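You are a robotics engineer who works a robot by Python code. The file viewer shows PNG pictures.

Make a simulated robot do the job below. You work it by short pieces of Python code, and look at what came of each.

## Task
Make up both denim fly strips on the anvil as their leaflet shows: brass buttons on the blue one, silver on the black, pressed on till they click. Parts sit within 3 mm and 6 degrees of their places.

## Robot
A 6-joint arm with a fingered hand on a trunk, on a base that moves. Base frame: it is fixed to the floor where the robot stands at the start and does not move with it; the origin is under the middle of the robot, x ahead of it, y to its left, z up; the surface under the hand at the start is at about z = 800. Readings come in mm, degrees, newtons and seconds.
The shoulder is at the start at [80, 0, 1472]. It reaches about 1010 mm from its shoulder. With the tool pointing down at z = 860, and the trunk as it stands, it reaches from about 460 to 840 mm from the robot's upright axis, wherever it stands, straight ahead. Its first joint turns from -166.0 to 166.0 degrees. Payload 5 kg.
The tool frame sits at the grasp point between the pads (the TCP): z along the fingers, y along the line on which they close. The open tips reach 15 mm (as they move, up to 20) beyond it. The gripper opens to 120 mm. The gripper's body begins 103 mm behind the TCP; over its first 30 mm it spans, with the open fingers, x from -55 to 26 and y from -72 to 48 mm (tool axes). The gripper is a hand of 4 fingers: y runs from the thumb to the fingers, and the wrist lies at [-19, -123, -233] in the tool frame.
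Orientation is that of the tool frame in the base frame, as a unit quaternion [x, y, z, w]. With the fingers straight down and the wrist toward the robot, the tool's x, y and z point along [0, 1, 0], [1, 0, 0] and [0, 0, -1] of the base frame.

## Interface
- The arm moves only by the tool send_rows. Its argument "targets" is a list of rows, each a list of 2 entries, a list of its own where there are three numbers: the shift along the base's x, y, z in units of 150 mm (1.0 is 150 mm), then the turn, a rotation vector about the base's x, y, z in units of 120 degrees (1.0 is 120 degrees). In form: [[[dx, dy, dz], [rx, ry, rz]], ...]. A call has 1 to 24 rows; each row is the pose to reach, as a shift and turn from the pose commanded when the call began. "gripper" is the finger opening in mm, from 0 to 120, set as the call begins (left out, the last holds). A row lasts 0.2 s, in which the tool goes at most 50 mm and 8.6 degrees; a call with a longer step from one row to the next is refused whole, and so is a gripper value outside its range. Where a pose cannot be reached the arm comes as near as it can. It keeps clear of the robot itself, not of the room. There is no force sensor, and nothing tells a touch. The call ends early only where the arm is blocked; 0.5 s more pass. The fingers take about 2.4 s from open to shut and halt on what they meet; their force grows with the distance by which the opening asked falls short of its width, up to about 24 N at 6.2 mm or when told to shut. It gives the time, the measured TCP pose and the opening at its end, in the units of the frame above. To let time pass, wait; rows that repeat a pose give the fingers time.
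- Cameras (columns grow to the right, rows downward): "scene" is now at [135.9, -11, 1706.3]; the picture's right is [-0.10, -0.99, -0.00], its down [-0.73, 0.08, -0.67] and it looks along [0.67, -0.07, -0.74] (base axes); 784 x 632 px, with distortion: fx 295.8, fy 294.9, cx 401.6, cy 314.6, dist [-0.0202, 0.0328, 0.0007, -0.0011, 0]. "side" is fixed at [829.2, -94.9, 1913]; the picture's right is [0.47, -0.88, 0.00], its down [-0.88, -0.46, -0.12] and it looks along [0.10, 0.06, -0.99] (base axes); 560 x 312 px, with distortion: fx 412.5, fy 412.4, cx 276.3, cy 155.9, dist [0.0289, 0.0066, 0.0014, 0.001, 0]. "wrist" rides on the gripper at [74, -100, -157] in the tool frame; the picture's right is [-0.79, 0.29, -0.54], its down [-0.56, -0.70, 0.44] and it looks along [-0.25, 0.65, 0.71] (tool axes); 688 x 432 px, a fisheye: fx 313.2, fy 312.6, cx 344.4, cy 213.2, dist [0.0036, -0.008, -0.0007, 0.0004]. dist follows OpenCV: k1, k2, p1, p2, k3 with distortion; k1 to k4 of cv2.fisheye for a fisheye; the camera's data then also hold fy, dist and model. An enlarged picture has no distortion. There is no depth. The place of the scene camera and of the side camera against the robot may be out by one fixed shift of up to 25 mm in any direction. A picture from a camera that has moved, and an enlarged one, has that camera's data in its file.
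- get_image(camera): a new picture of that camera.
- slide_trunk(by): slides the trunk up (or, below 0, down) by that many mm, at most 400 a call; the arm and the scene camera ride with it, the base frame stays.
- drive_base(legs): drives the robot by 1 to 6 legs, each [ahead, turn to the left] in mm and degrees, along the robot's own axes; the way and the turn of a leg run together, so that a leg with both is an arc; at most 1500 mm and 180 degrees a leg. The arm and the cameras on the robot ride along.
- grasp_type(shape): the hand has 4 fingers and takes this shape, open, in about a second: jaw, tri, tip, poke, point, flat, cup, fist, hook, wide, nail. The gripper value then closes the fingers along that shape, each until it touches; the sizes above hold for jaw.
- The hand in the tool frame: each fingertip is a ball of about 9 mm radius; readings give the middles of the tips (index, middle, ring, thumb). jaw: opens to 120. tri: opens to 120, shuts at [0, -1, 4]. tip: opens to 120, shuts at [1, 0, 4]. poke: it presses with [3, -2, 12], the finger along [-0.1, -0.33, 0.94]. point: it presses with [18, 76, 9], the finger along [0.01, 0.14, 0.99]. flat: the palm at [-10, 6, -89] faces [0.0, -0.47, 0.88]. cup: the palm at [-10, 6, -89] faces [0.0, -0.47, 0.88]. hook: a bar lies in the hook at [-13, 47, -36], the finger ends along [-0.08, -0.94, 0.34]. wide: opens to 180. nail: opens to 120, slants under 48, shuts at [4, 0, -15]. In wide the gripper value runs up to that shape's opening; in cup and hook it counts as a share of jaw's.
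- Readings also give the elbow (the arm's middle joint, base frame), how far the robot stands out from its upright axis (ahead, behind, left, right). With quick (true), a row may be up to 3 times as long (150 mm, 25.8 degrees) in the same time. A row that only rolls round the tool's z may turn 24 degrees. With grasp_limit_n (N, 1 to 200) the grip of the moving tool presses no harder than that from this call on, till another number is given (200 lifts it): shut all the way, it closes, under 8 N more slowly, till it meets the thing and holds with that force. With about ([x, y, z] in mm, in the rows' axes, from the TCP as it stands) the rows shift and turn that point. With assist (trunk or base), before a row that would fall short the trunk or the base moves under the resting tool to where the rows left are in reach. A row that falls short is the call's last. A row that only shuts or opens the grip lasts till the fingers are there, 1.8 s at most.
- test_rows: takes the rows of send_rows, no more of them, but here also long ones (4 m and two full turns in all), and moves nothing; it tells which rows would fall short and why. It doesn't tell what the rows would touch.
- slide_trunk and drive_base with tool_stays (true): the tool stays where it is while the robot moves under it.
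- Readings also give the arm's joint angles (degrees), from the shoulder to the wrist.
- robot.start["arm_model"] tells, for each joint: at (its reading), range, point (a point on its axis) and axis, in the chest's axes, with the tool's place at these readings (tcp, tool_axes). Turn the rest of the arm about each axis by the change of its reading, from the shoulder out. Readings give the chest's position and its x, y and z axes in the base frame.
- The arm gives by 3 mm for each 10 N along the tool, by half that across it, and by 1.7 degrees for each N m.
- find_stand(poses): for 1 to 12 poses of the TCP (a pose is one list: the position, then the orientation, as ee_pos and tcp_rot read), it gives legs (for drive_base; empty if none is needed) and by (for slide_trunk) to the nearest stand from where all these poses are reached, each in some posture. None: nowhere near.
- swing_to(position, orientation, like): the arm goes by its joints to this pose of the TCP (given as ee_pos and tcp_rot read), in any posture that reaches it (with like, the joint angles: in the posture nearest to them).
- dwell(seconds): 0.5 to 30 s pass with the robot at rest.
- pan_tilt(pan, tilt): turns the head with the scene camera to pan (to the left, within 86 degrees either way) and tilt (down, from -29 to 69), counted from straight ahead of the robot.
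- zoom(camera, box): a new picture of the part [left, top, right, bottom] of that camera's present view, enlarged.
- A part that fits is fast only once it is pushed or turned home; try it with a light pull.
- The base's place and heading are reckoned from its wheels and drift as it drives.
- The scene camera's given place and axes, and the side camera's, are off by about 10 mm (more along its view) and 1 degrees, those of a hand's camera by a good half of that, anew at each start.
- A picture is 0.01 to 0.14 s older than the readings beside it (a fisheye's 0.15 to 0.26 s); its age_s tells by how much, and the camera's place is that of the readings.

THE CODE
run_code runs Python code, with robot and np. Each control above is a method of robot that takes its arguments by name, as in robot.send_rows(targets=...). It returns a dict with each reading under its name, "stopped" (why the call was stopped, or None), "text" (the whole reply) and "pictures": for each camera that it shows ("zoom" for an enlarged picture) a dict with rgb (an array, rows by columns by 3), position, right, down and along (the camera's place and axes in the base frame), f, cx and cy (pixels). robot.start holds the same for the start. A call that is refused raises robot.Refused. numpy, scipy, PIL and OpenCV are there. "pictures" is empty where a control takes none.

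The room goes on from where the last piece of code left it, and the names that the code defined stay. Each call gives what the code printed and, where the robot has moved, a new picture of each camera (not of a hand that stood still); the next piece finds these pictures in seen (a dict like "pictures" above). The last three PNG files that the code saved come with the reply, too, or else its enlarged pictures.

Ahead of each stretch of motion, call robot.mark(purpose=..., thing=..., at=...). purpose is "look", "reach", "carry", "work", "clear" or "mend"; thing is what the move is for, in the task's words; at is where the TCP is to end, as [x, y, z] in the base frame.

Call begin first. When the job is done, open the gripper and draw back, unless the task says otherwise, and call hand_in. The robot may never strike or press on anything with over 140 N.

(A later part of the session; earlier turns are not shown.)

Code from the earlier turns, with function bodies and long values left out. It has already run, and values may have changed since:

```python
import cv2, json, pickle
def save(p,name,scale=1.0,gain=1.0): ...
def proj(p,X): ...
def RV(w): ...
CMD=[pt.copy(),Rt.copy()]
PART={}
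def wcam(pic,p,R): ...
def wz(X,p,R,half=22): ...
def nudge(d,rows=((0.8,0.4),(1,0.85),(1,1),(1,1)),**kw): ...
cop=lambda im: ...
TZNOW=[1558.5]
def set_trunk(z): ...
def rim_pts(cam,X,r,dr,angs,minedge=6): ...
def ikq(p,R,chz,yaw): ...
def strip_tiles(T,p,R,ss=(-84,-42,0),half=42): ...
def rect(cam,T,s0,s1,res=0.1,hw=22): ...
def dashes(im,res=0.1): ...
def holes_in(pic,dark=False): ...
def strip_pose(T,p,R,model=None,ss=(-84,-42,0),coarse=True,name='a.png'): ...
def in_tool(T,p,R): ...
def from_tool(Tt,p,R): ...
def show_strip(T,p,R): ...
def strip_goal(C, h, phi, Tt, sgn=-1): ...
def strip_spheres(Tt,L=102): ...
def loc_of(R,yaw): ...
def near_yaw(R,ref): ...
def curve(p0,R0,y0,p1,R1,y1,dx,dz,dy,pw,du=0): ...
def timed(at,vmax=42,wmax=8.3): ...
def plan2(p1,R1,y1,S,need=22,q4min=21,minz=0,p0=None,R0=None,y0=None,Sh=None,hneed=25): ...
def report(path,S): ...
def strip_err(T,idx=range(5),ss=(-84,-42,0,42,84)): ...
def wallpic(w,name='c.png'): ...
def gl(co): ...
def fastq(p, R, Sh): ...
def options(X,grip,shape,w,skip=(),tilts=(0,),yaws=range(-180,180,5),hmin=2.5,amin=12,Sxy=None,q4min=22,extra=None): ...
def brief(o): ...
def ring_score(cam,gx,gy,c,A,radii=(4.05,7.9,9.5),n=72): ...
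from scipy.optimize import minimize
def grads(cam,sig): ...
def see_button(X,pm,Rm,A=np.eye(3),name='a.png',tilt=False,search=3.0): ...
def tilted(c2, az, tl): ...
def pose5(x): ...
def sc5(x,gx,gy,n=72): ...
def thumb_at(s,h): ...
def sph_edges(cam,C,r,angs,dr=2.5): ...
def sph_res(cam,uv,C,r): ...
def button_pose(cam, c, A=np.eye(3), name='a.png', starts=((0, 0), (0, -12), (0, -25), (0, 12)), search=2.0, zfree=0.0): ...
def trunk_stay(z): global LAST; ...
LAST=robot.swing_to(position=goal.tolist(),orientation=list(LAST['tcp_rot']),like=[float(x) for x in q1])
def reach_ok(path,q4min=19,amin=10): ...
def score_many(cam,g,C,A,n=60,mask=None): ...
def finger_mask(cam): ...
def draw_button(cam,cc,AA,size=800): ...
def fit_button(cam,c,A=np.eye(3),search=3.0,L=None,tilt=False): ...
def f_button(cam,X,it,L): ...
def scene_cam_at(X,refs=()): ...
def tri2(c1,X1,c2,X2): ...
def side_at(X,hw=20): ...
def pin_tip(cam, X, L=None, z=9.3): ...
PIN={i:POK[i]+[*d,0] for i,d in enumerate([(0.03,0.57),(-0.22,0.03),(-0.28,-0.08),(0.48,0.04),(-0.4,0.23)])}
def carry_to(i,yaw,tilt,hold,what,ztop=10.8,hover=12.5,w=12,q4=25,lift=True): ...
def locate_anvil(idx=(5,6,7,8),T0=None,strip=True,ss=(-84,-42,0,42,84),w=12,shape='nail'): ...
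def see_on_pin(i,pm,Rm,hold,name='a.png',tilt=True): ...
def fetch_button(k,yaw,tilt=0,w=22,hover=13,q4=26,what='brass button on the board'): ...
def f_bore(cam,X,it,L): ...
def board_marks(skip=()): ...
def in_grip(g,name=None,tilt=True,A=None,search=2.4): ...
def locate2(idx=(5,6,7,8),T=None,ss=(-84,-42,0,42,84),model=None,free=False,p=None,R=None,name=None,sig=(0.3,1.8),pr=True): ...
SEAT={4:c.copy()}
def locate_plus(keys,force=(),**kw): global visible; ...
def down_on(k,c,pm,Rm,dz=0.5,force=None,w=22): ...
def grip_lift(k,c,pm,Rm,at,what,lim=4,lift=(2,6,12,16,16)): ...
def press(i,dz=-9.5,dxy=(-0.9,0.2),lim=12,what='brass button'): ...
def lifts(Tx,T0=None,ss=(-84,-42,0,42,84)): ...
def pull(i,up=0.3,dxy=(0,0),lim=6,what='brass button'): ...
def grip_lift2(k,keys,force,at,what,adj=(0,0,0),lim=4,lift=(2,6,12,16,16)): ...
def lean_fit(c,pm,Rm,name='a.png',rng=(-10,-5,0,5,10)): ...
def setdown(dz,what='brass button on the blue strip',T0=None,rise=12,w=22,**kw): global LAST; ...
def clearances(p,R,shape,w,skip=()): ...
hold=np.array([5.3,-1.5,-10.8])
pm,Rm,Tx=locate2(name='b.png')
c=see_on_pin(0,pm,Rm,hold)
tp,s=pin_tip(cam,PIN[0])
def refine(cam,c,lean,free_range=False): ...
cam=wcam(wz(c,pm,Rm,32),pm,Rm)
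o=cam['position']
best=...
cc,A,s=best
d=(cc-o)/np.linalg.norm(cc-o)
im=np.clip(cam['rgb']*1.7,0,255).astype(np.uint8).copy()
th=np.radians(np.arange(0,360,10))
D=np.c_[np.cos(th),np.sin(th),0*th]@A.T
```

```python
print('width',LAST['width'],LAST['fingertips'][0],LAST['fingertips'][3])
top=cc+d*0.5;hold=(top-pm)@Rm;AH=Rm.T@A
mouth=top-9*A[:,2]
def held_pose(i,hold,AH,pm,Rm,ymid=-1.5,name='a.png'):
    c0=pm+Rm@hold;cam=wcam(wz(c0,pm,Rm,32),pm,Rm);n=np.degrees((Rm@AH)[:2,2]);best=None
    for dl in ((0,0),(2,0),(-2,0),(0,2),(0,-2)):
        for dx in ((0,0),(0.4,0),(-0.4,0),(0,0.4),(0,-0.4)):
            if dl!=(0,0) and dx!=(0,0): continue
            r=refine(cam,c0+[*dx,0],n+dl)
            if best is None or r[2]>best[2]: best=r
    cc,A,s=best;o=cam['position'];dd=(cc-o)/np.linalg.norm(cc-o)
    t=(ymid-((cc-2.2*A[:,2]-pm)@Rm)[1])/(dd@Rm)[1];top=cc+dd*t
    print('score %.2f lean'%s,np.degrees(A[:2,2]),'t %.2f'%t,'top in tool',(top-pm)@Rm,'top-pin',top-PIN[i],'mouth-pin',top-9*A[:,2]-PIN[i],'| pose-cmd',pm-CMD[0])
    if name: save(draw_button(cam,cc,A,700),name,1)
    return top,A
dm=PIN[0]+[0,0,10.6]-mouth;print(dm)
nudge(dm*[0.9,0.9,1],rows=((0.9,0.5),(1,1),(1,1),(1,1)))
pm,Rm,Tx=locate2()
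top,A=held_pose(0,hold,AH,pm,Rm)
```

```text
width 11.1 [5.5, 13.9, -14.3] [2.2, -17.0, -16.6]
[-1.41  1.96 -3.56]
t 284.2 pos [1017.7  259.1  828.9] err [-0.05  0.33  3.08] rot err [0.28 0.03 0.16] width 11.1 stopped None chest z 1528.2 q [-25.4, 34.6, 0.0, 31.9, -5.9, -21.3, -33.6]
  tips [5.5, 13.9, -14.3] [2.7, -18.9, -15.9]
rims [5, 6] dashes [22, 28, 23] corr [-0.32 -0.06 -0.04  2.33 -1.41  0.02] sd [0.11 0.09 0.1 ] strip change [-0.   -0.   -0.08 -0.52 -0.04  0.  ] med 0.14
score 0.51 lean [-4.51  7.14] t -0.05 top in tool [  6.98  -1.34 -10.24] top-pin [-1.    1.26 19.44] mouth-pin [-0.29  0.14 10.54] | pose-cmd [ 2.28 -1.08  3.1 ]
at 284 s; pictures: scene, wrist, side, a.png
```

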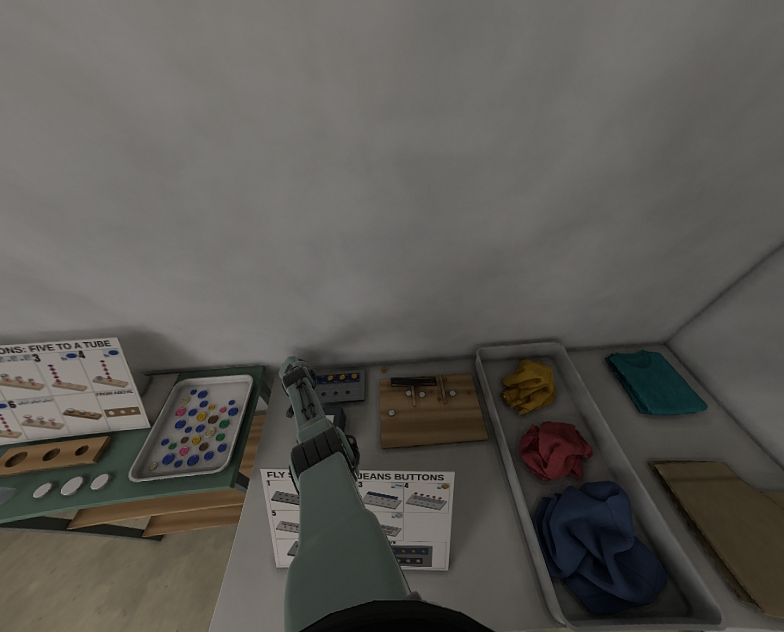

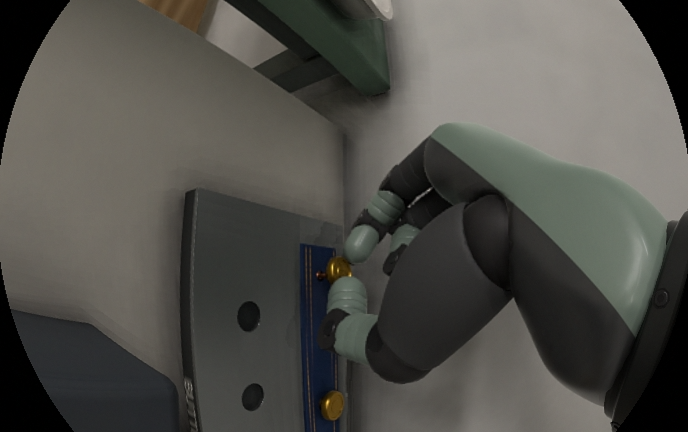

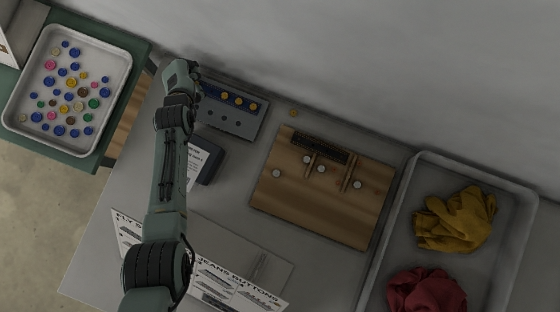

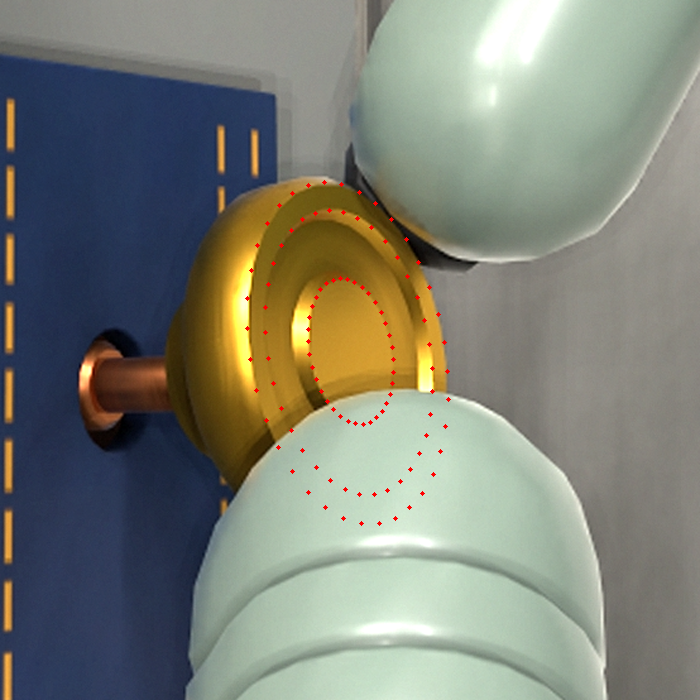

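```python
hold=(top-pm)@Rm;AH=Rm.T@A
set_trunk(TZNOW[0]-5.5)
pm,Rm,Tx=locate2()
top,A=held_pose(0,hold,AH,pm,Rm);print(LAST['width'])
```

```text
trunk -5.5 pos [1018.0, 258.6, 822.8] err [ 0.25 -0.17  2.48] chest z 1521.0 q [-25.4, 34.5, 0.0, 32.3, -5.8, -21.6, -33.7] None
rims [5, 6] dashes [22, 24, 23] corr [-0.31  0.01 -0.01  1.74 -1.16  1.44] sd [0.12 0.09 0.1 ] strip change [-0.   -0.    0.17 -0.12 -0.13  0.01] med 0.16
score 0.29 lean [-4.21  6.48] t 0.75 top in tool [  7.43  -1.36 -10.03] top-pin [-1.55  1.13 14.38] mouth-pin [-0.89  0.11  5.46] | pose-cmd [ 1.99 -1.33  3.92]
11.0
at 285 s; pictures: scene, wrist, side, a.png
```

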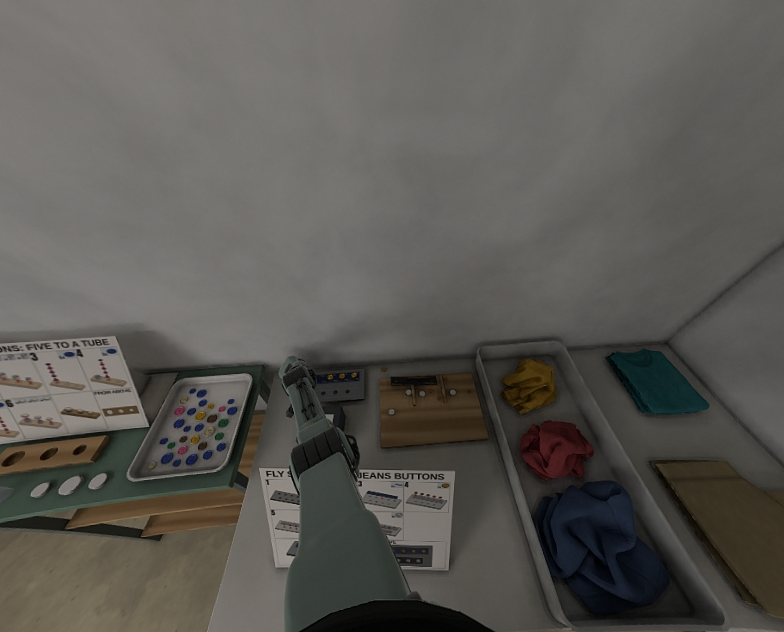

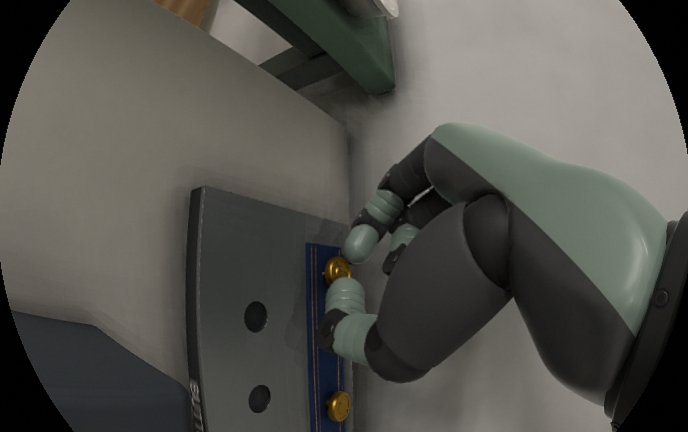

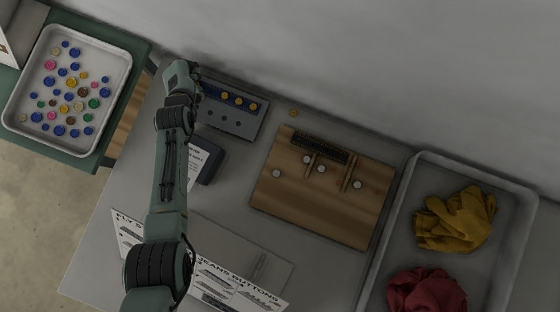

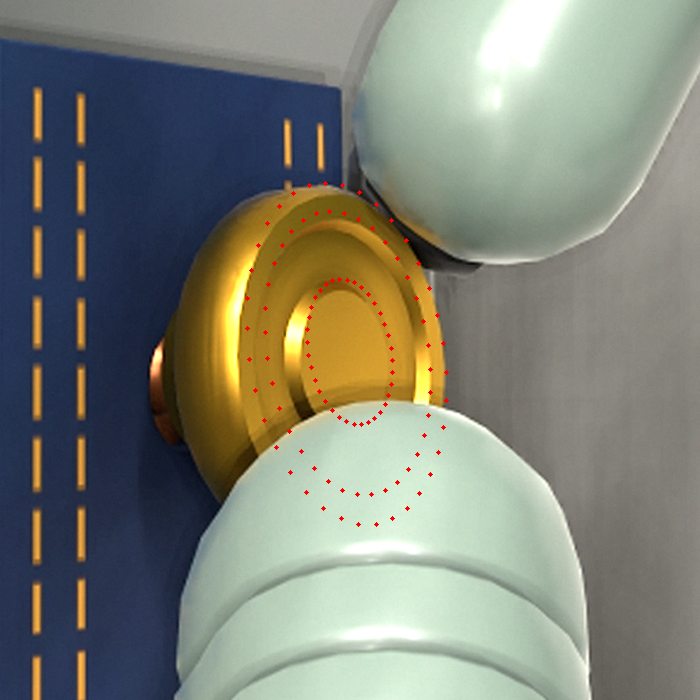

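```python
nudge([1.9,-1.2,-2.0],rows=((0.7,0.3),(1,0.8),(1,1),(1,1)))
pm,Rm,Tx=locate2()
cc,A=lean_fit(pm+Rm@hold,pm,Rm,rng=(-10,-5,0,5,10),name='b.png')
top,A=held_pose(0,(cc-pm)@Rm,Rm.T@A,pm,Rm);print(LAST['width'])
```

```text
t 285.7 pos [1019.9  258.   823. ] err [0.25 0.43 4.68] rot err [0.28 0.03 0.16] width 11.1 stopped None chest z 1521.3 q [-25.2, 35.1, 0.0, 30.7, -5.6, -20.7, -33.9]
  tips [5.1, 14.4, -15.2] [2.7, -18.9, -15.9]
rims [5, 6] dashes [22, 23, 23] corr [-0.22 -0.06 -0.2   2.21 -1.98 -0.53] sd [0.12 0.1  0.1 ] strip change [-0.   -0.    0.02 -0.2   0.09  0.01] med 0.19
lean fit: scores [0.47 0.47 0.46 0.45 0.43] axis leans to x -0.0 y -1.3 in tool [  7.19  -2.15 -10.35]
score 0.39 lean [-3.56 -2.56] t 0.05 top in tool [  7.07  -1.65 -10.26] top-pin [ 0.87 -0.62 12.97] mouth-pin [ 1.43 -0.21  4.  ] | pose-cmd [ 2.46 -1.55  4.15]
11.1
at 287 s; pictures: scene, wrist, side, b.png, a.png
```

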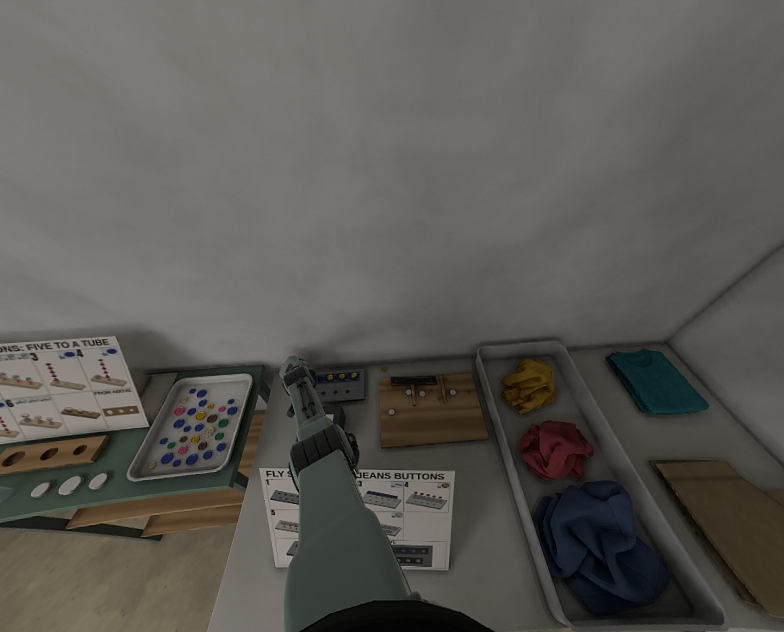

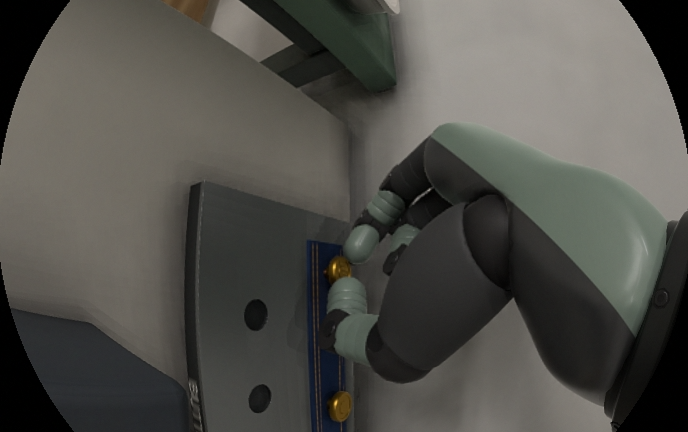

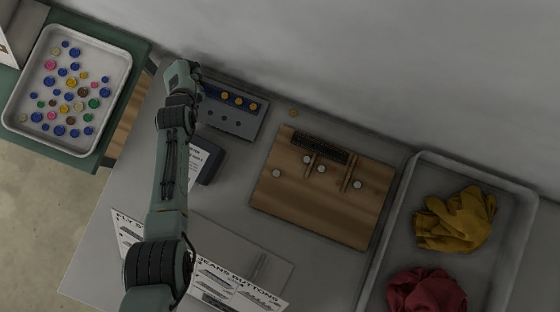

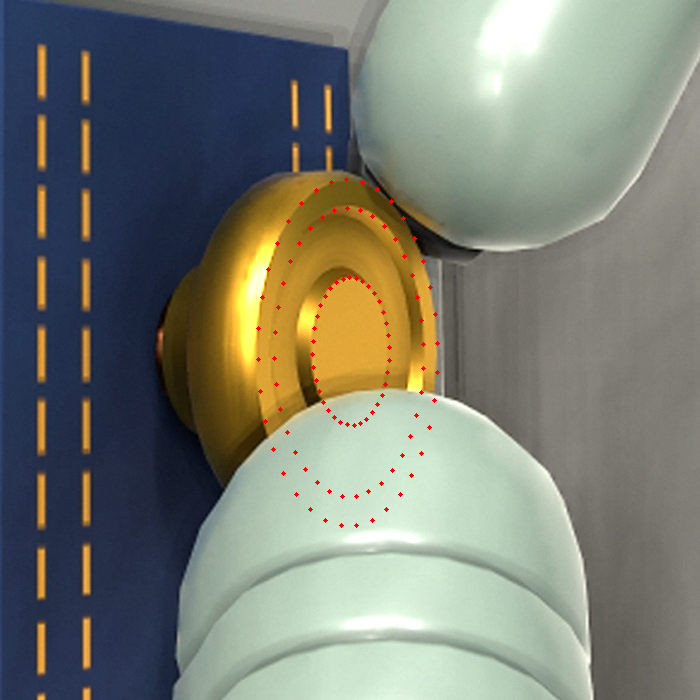

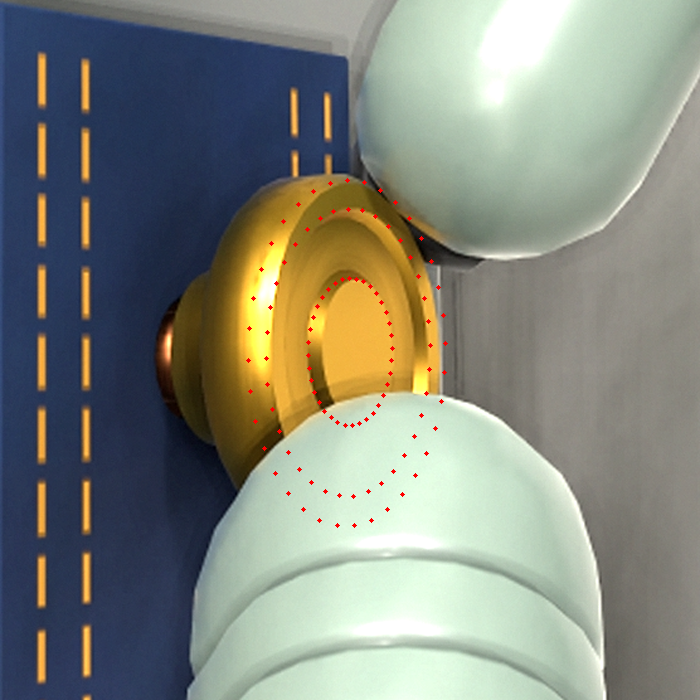

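```python
robot.mark(purpose='work',thing='press the brass button till it clicks',at=(pm+[0,0,-3]).tolist())
set_trunk(TZNOW[0]-4)
pm,Rm,Tx=locate2()
cc,A=lean_fit(PIN[0]+[0.3,-0.3,12.0],pm,Rm,rng=(-5,0,5),name='a.png');print(cc-PIN[0],pm-CMD[0],LAST['width'],LAST['fingertips'][0],LAST['fingertips'][3])
```

```text
trunk -4.0 pos [1018.7, 258.6, 820.0] err [-0.95  1.03  5.68] chest z 1518.7 q [-25.2, 35.1, 0.0, 30.9, -5.6, -20.9, -34.0] None
rims [5, 6] dashes [22, 23, 23] corr [-0.03  0.16 -0.23  4.19 -2.22  1.02] sd [0.13 0.11 0.11] strip change [-0.   -0.    0.04 -0.59  0.14  0.02] med 0.29
lean fit: scores [0.43 0.4  0.4  0.39 0.37] axis leans to x -6.8 y 6.0 in tool [  6.98  -0.91 -10.72]
[ 1.89  0.43 12.  ] [ 3.24 -1.19  6.7 ] 12.4 [5.1, 14.4, -15.2] [1.4, -17.9, -16.2]
at 288 s; pictures: scene, wrist, side, a.png
```

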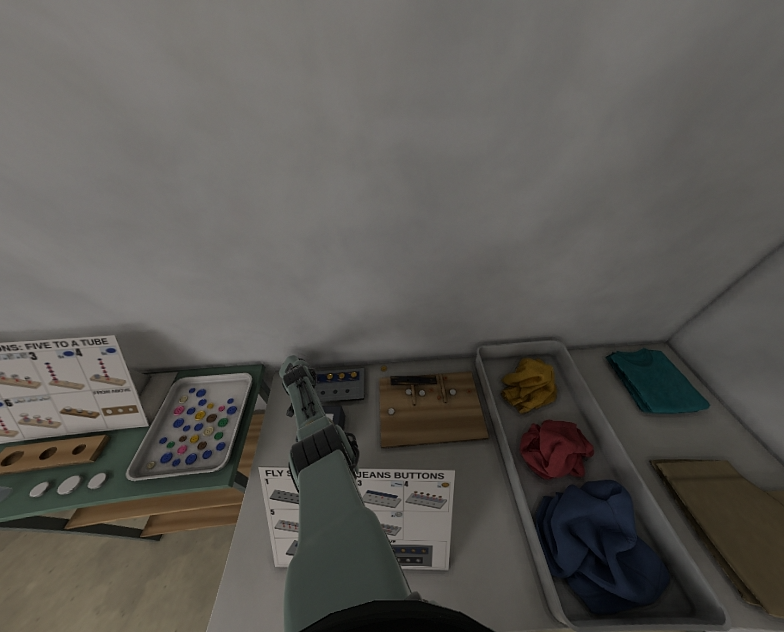

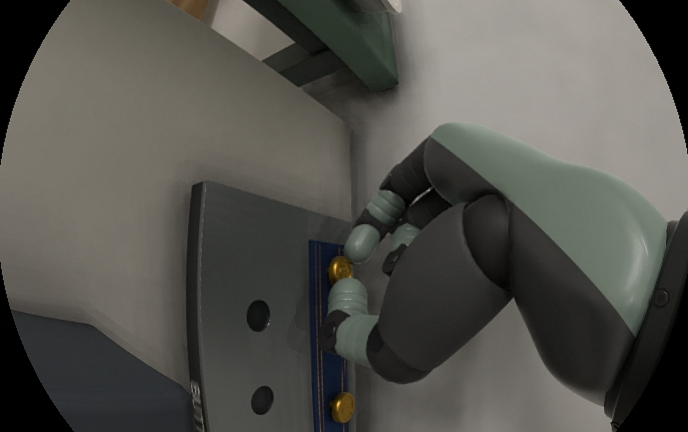

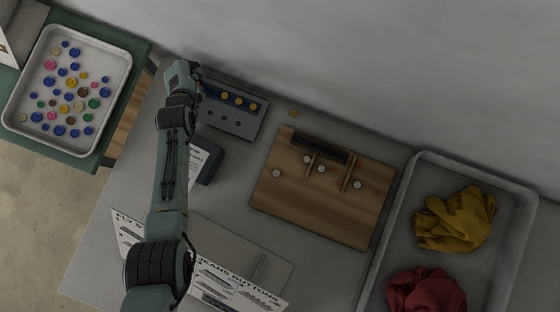

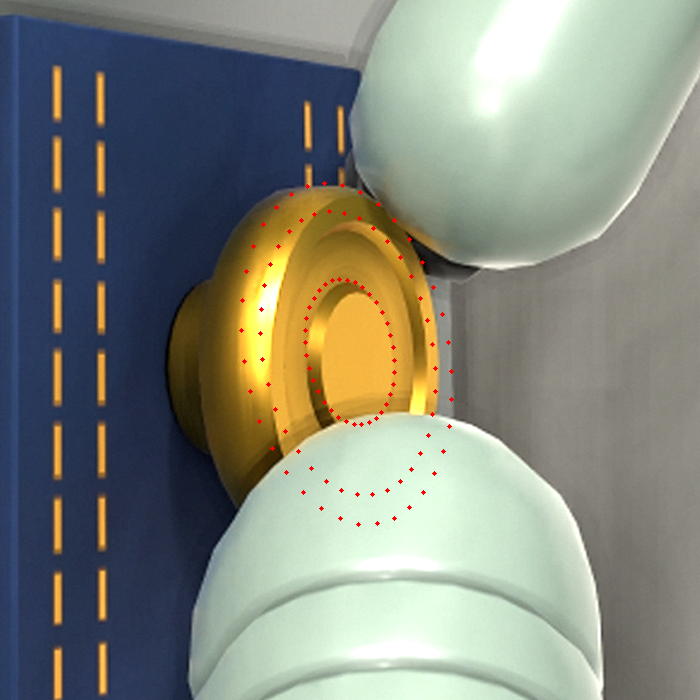

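```python
PRE=(CMD[0].copy()+[0,0,4],None,None)
nudge([-2.3,0.9,-3.2],rows=((0.6,0.3),(1,0.8),(1,1),(1,1),(1,1)),gripper=0,grasp_limit_n=12)
pm,Rm,Tx=locate2(free=True);print(lifts(Tx))
pm,Rm,Tx=locate2()
cam=wcam(wz(PIN[0]+[0,0,11.3],pm,Rm,32),pm,Rm);L=[];cc,s=fit_button(cam,PIN[0]+[0,0,11.3],L=L,tilt=True);save(L[0],'a.png',1)
print(cc-PIN[0],s,(cc-pm)@Rm,pm-CMD[0],LAST['width'])
```

```text
t 288.7 pos [1019.8  260.2  820.1] err [2.45 1.73 8.98] rot err [ 0.49 -0.14  0.11] width 11.6 stopped None chest z 1518.9 q [-25.4, 35.3, 0.0, 30.4, -5.7, -20.4, -33.7]
  tips [5.1, 14.4, -15.2] [1.8, -17.5, -16.7]
rims [5, 6] dashes [22, 22, 21] corr [-0.23 -0.13  0.09  1.64 -2.27  0.32] sd [0.28 0.2  0.32] strip change [-0.08  0.08  0.27 -0.02 -0.46  0.25] med 0.15
[0.24, 0.25, 0.25, 0.25, 0.25]
rims [5, 6] dashes [22, 22, 21] corr [-0.32 -0.02  0.01  1.87 -2.39 -0.03] sd [0.12 0.1  0.1 ] strip change [-0.   -0.    0.18 -0.15 -0.32  0.01] med 0.17
  free lean: shift [-0.1   0.07] axis leans to x 0.4 y 0.4 deg score 0.50 -> 0.52
[ 1.5   0.87 11.3 ] 0.5039135633563842 [  5.76  -1.37 -10.41] [ 4.32 -0.66  8.95] 11.6
at 289 s; pictures: scene, wrist, side, a.png
```

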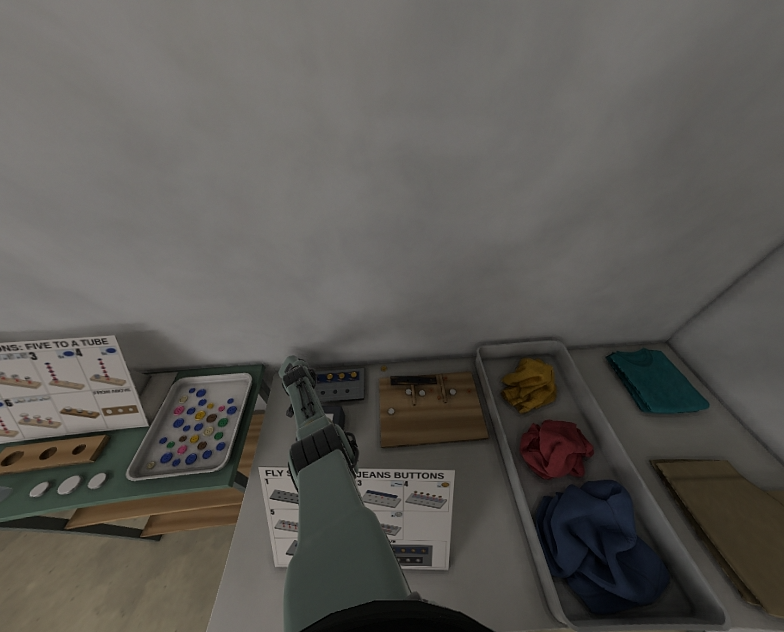

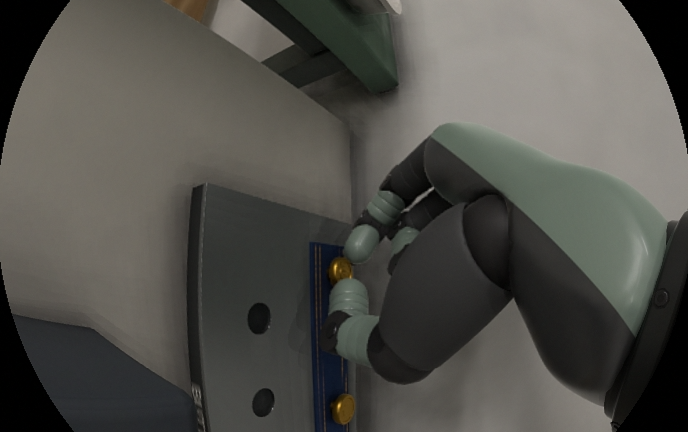

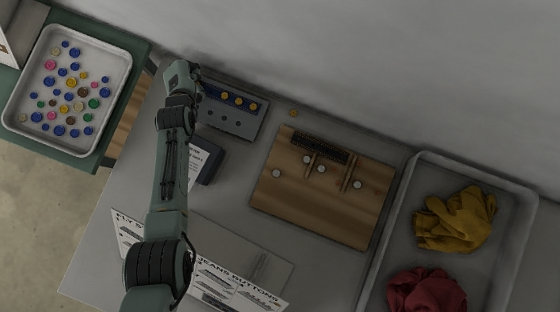

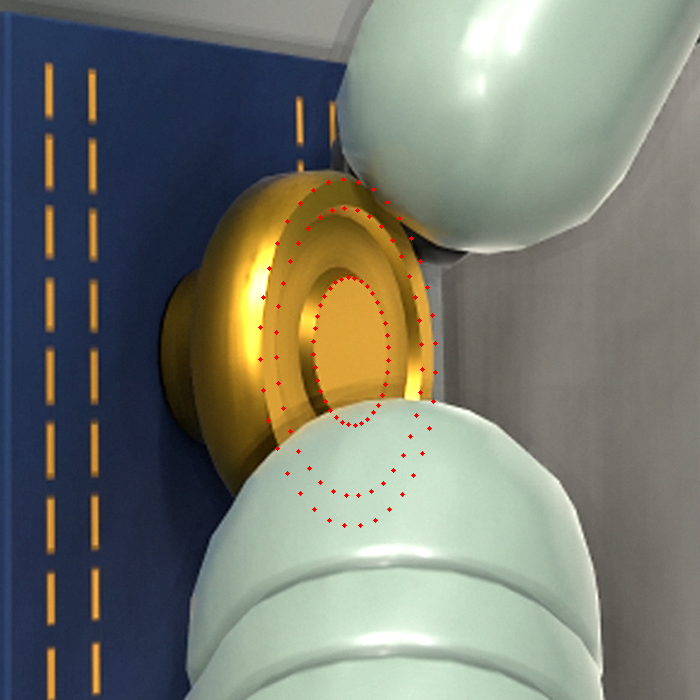

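```python
def app(X,pm,Rm,L=None):
    cam=wcam(wz(X,pm,Rm,32),pm,Rm);cc,s=fit_button(cam,X,L=L);return cc-X,round(s,2)
print('P2 ref',app(SEAT[2],pm,Rm))
nudge([-1.0,0.2,-3.0],rows=((0.6,0.4),(1,0.9),(1,1),(1,1),(1,1)))
pm,Rm,Tx=locate2();L=[]
print('P0',app(PIN[0]+[0,0,11.2],pm,Rm,L),'P2 ref',app(SEAT[2],pm,Rm,L),pm-CMD[0],LAST['width']);save(np.hstack(L),'a.png',1)
```

```text
P2 ref (array([0.57, 0.13, 0.  ]), np.float64(0.87))
t 289.8 pos [1018.8  260.   820. ] err [ 2.45  1.33 11.88] rot err [ 0.57 -0.41  0.01] width 11.9 stopped None chest z 1518.8 q [-25.5, 35.6, 0.0, 29.6, -6.1, -19.7, -33.2]
  tips [5.3, 13.2, -15.0] [1.8, -17.5, -16.7]
rims [5, 6] dashes [21, 24, 21] corr [-0.28  0.1   0.09  2.64 -1.55 -0.32] sd [0.13 0.1  0.11] strip change [-0.   -0.    0.14 -0.17 -0.38  0.01] med 0.18
P0 (array([1.59, 1.12, 0.  ]), np.float64(0.49)) P2 ref (array([0.61, 0.1 , 0.  ]), np.float64(0.87)) [ 5.08 -0.22 11.56] 11.9
at 290 s; pictures: scene, wrist, side, a.png
```

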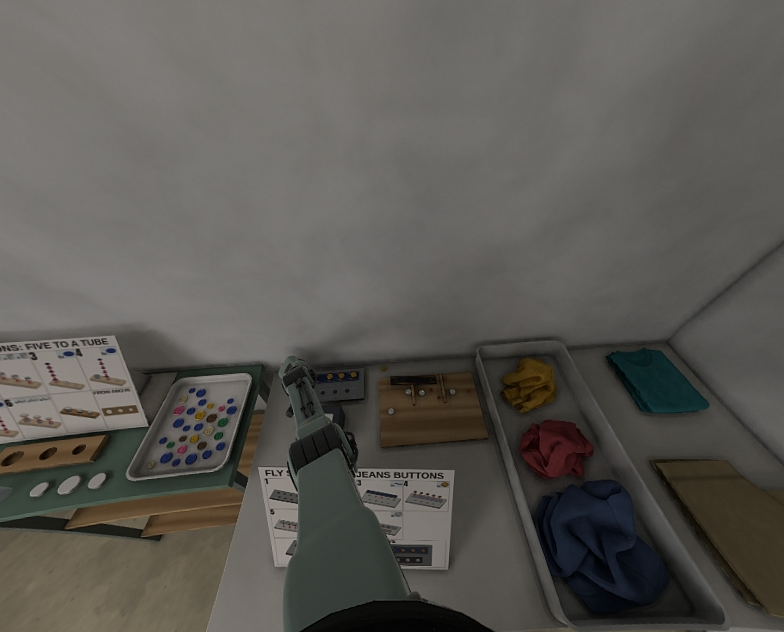

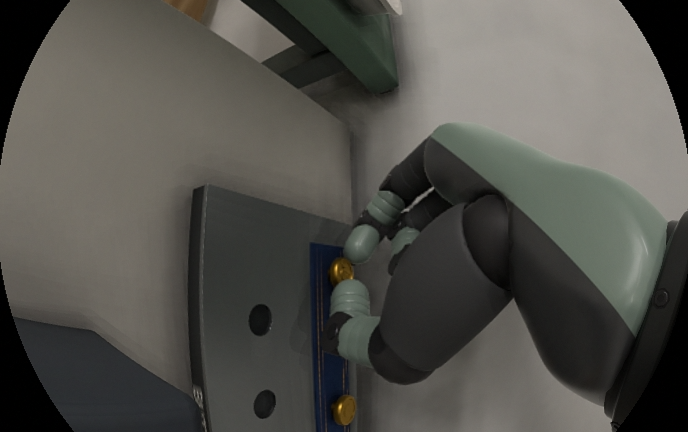

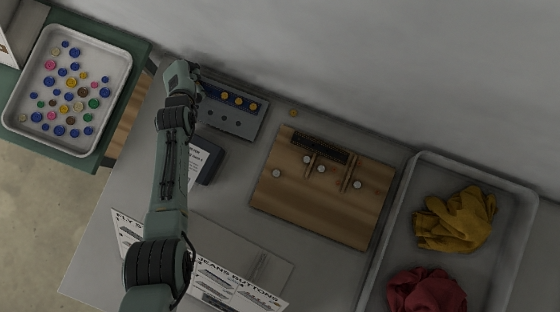

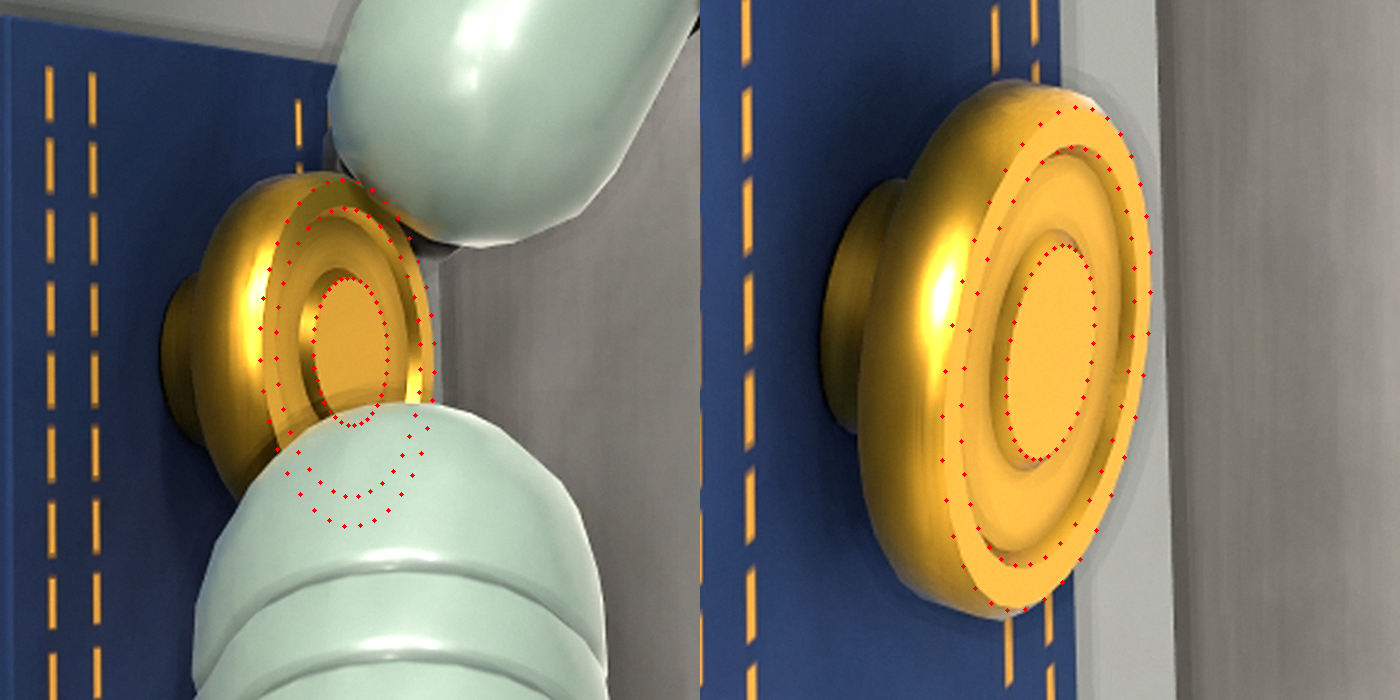

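```python
hold=np.array([5.7,-1.4,-10.6])
tgt=PIN[0]+[0.5,0.2,12.7]-Rm@hold-np.array([2.3,-1.3,3.3]);d=tgt-CMD[0];print(d)
robot.mark(purpose='work',thing='light pull on the brass button',at=(tgt+[2.3,-1.3,3.3]).tolist())
nudge(d,rows=((0.3,0.3),(0.65,0.65),(0.9,0.9),(1,1),(1,1),(1,1)),gripper=0,grasp_limit_n=7)
pm,Rm,Tx=locate2(free=True,name='b.png');print(lifts(Tx))
c=see_on_pin(0,pm,Rm,hold)
```

```text
[ 2.09 -0.2   9.87]
t 291.4 pos [1017.4  258.6  821.6] err [-1.04  0.13  3.61] rot err [0.2  0.17 0.12] width 11.0 stopped None chest z 1519.2 q [-25.4, 34.5, 0.0, 32.6, -5.6, -22.0, -34.0]
  tips [4.5, 14.1, -13.6] [4.3, -19.1, -17.0]
rims [5, 6] dashes [22, 19, 23] corr [-0.21 -0.14  0.11  3.31 -1.21  0.09] sd [0.28 0.19 0.32] strip change [-0.18  0.47  0.23 -0.05 -0.55  0.43] med 0.15
[0.56, 0.49, 0.42, 0.36, 0.29]
  free lean: shift [0.16 0.02] axis leans to x -1.8 y 0.7 deg score 0.38 -> 0.47
button top - pin base [-2.44  0.57 13.14] in tool [  8.05  -2.65 -11.85] score 0.38 | pose - cmd [ 2.27 -1.08  3.7 ]
at 292 s; pictures: scene, wrist, side, b.png, a.png
```

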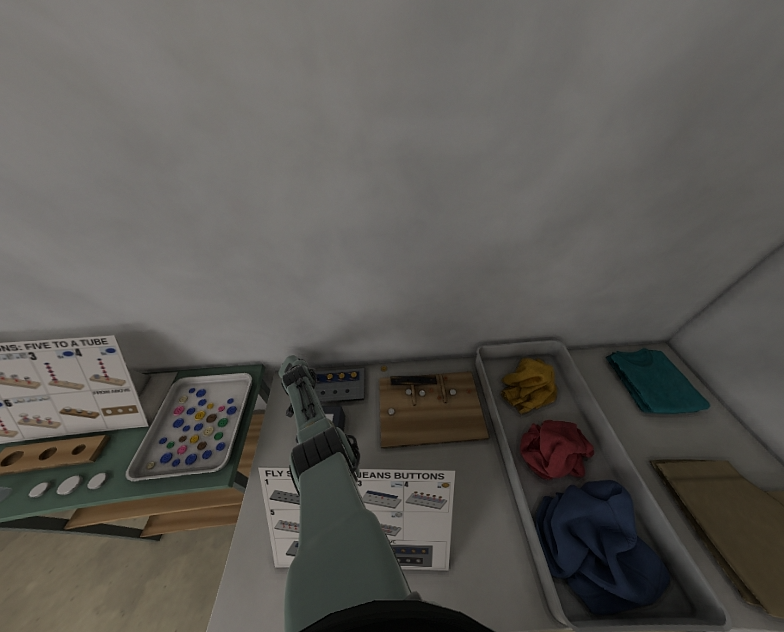

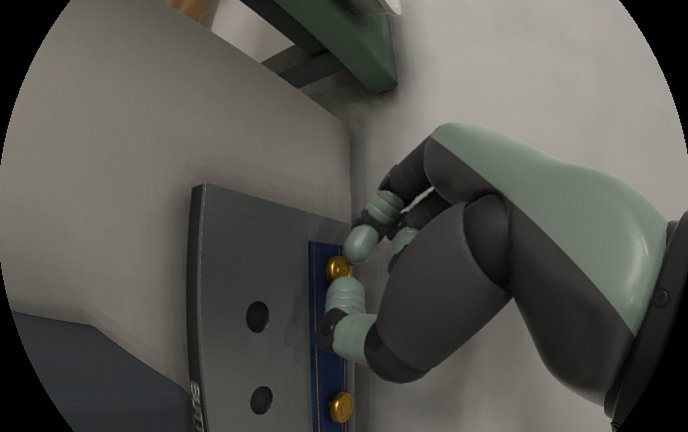

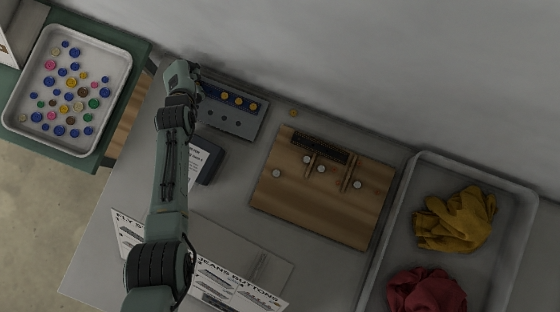

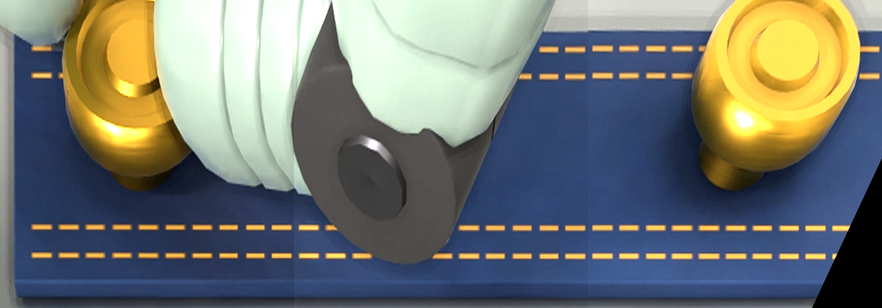

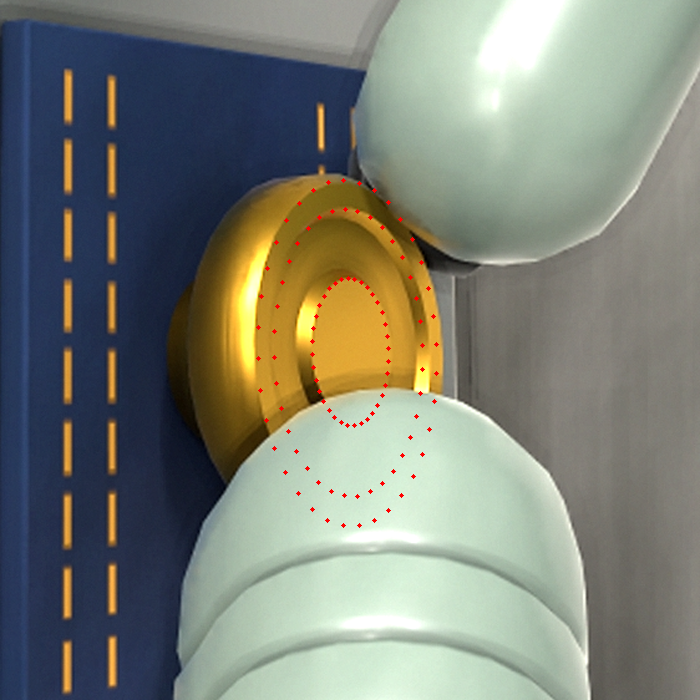

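```python
nudge([0.5,-0.4,1.4],rows=((0.6,0.6),(1,1),(1,1),(1,1)))
pm,Rm,Tx=locate2(free=True,name='b.png');print(lifts(Tx))
c=see_on_pin(0,pm,Rm,np.array([7.1,-1.4,-9.9]))
```

```text
t 293.7 pos [1019.3  258.5  822.3] err [0.36 0.43 2.91] rot err [ 0.28 -0.08  0.06] width 11.1 stopped None chest z 1519.3 q [-25.3, 34.0, 0.0, 33.7, -5.2, -22.5, -34.3]
  tips [4.5, 14.1, -13.6] [4.6, -17.2, -16.0]
rims [5, 6] dashes [11, 11, 12] corr [-0.2  -0.08  0.11  1.98 -1.34  1.33] sd [0.28 0.19 0.33] strip change [-0.74  0.31  0.13  3.71 -1.27  1.34] med 0.16
[2.29, 1.81, 1.33, 0.86, 0.38]
  free lean: shift [ 0.13 -0.01] axis leans to x -1.6 y 0.4 deg score 0.41 -> 0.46
button top - pin base [ 0.21  1.51 13.78] in tool [  7.5   -0.65 -10.11] score 0.41 | pose - cmd [ 2.34 -0.91  4.24]
at 294 s; pictures: scene, wrist, side, b.png, a.png
```

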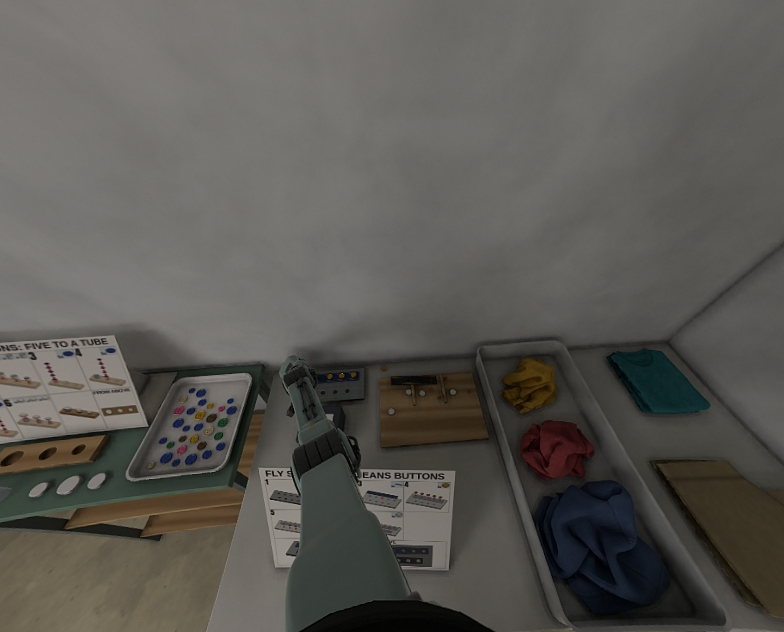

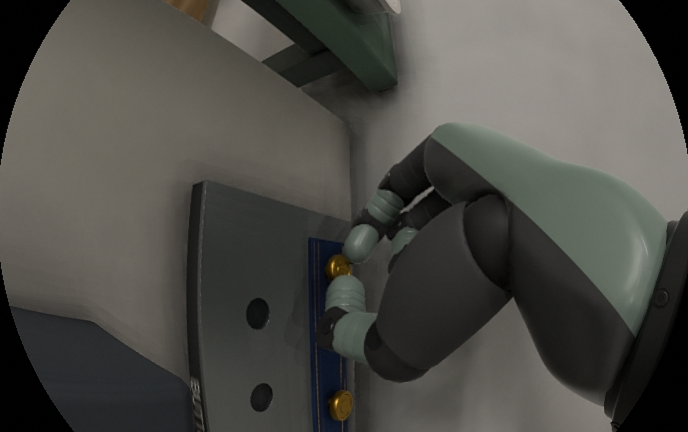

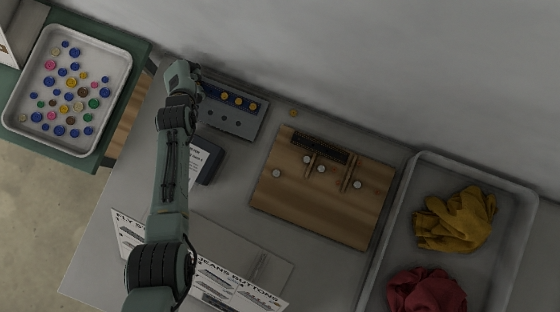

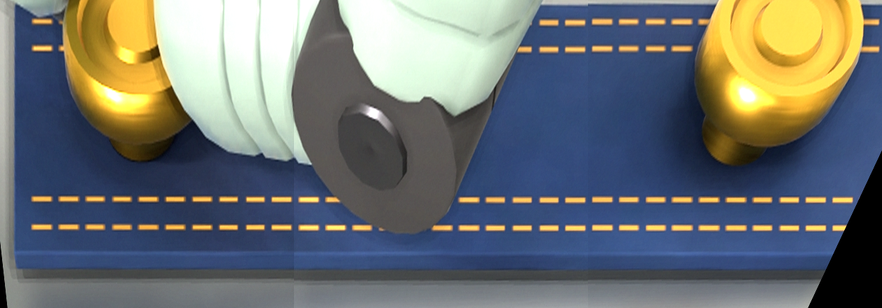

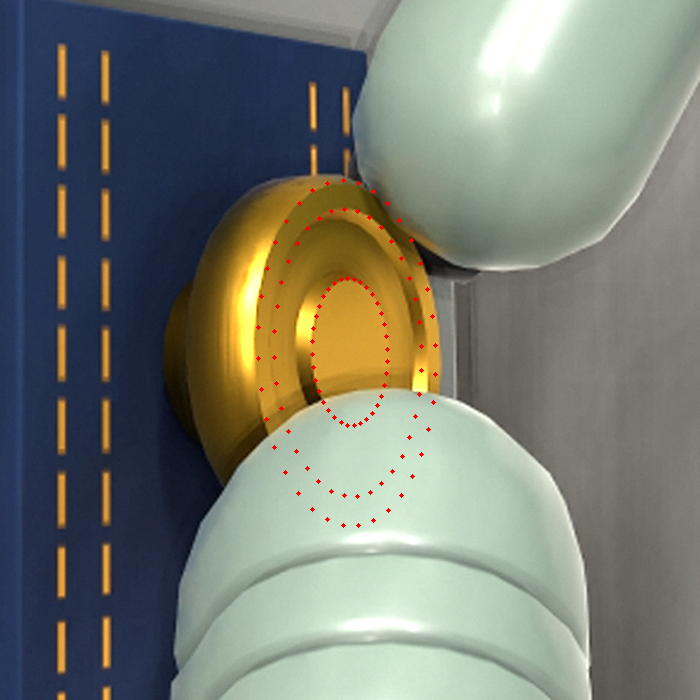

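```python
nudge([0,-0.9,-2.9],rows=((1,0.3),(1,0.8),(1,1),(1,1)))
pm,Rm,Tx=locate2(free=True,name='b.png');print(lifts(Tx))
c=see_on_pin(0,pm,Rm,np.array([7.1,-1.0,-9.9]))
```

```text
t 294.9 pos [1019.7  256.5  821.4] err [ 0.76 -0.67  4.91] rot err [0.3  0.02 0.05] width 10.3 stopped None chest z 1519.3 q [-25.1, 34.3, 0.0, 32.9, -5.1, -22.0, -34.5]
  tips [4.5, 14.1, -13.6] [2.8, -17.3, -16.0]
rims [5, 6] dashes [22, 22, 23] corr [-0.22 -0.14  0.12  1.73 -1.28  0.3 ] sd [0.27 0.19 0.32] strip change [-0.12  0.07  0.14 -0.14 -0.49  0.2 ] med 0.14
[0.24, 0.22, 0.2, 0.17, 0.15]
  free lean: shift [0.03 0.1 ] axis leans to x -0.2 y -0.4 deg score 0.48 -> 0.47
button top - pin base [ 0.71 -0.6  11.86] in tool [ 7.16 -0.64 -9.93] score 0.48 | pose - cmd [ 2.49 -1.94  5.21]
at 295 s; pictures: scene, wrist, side, b.png, a.png
```

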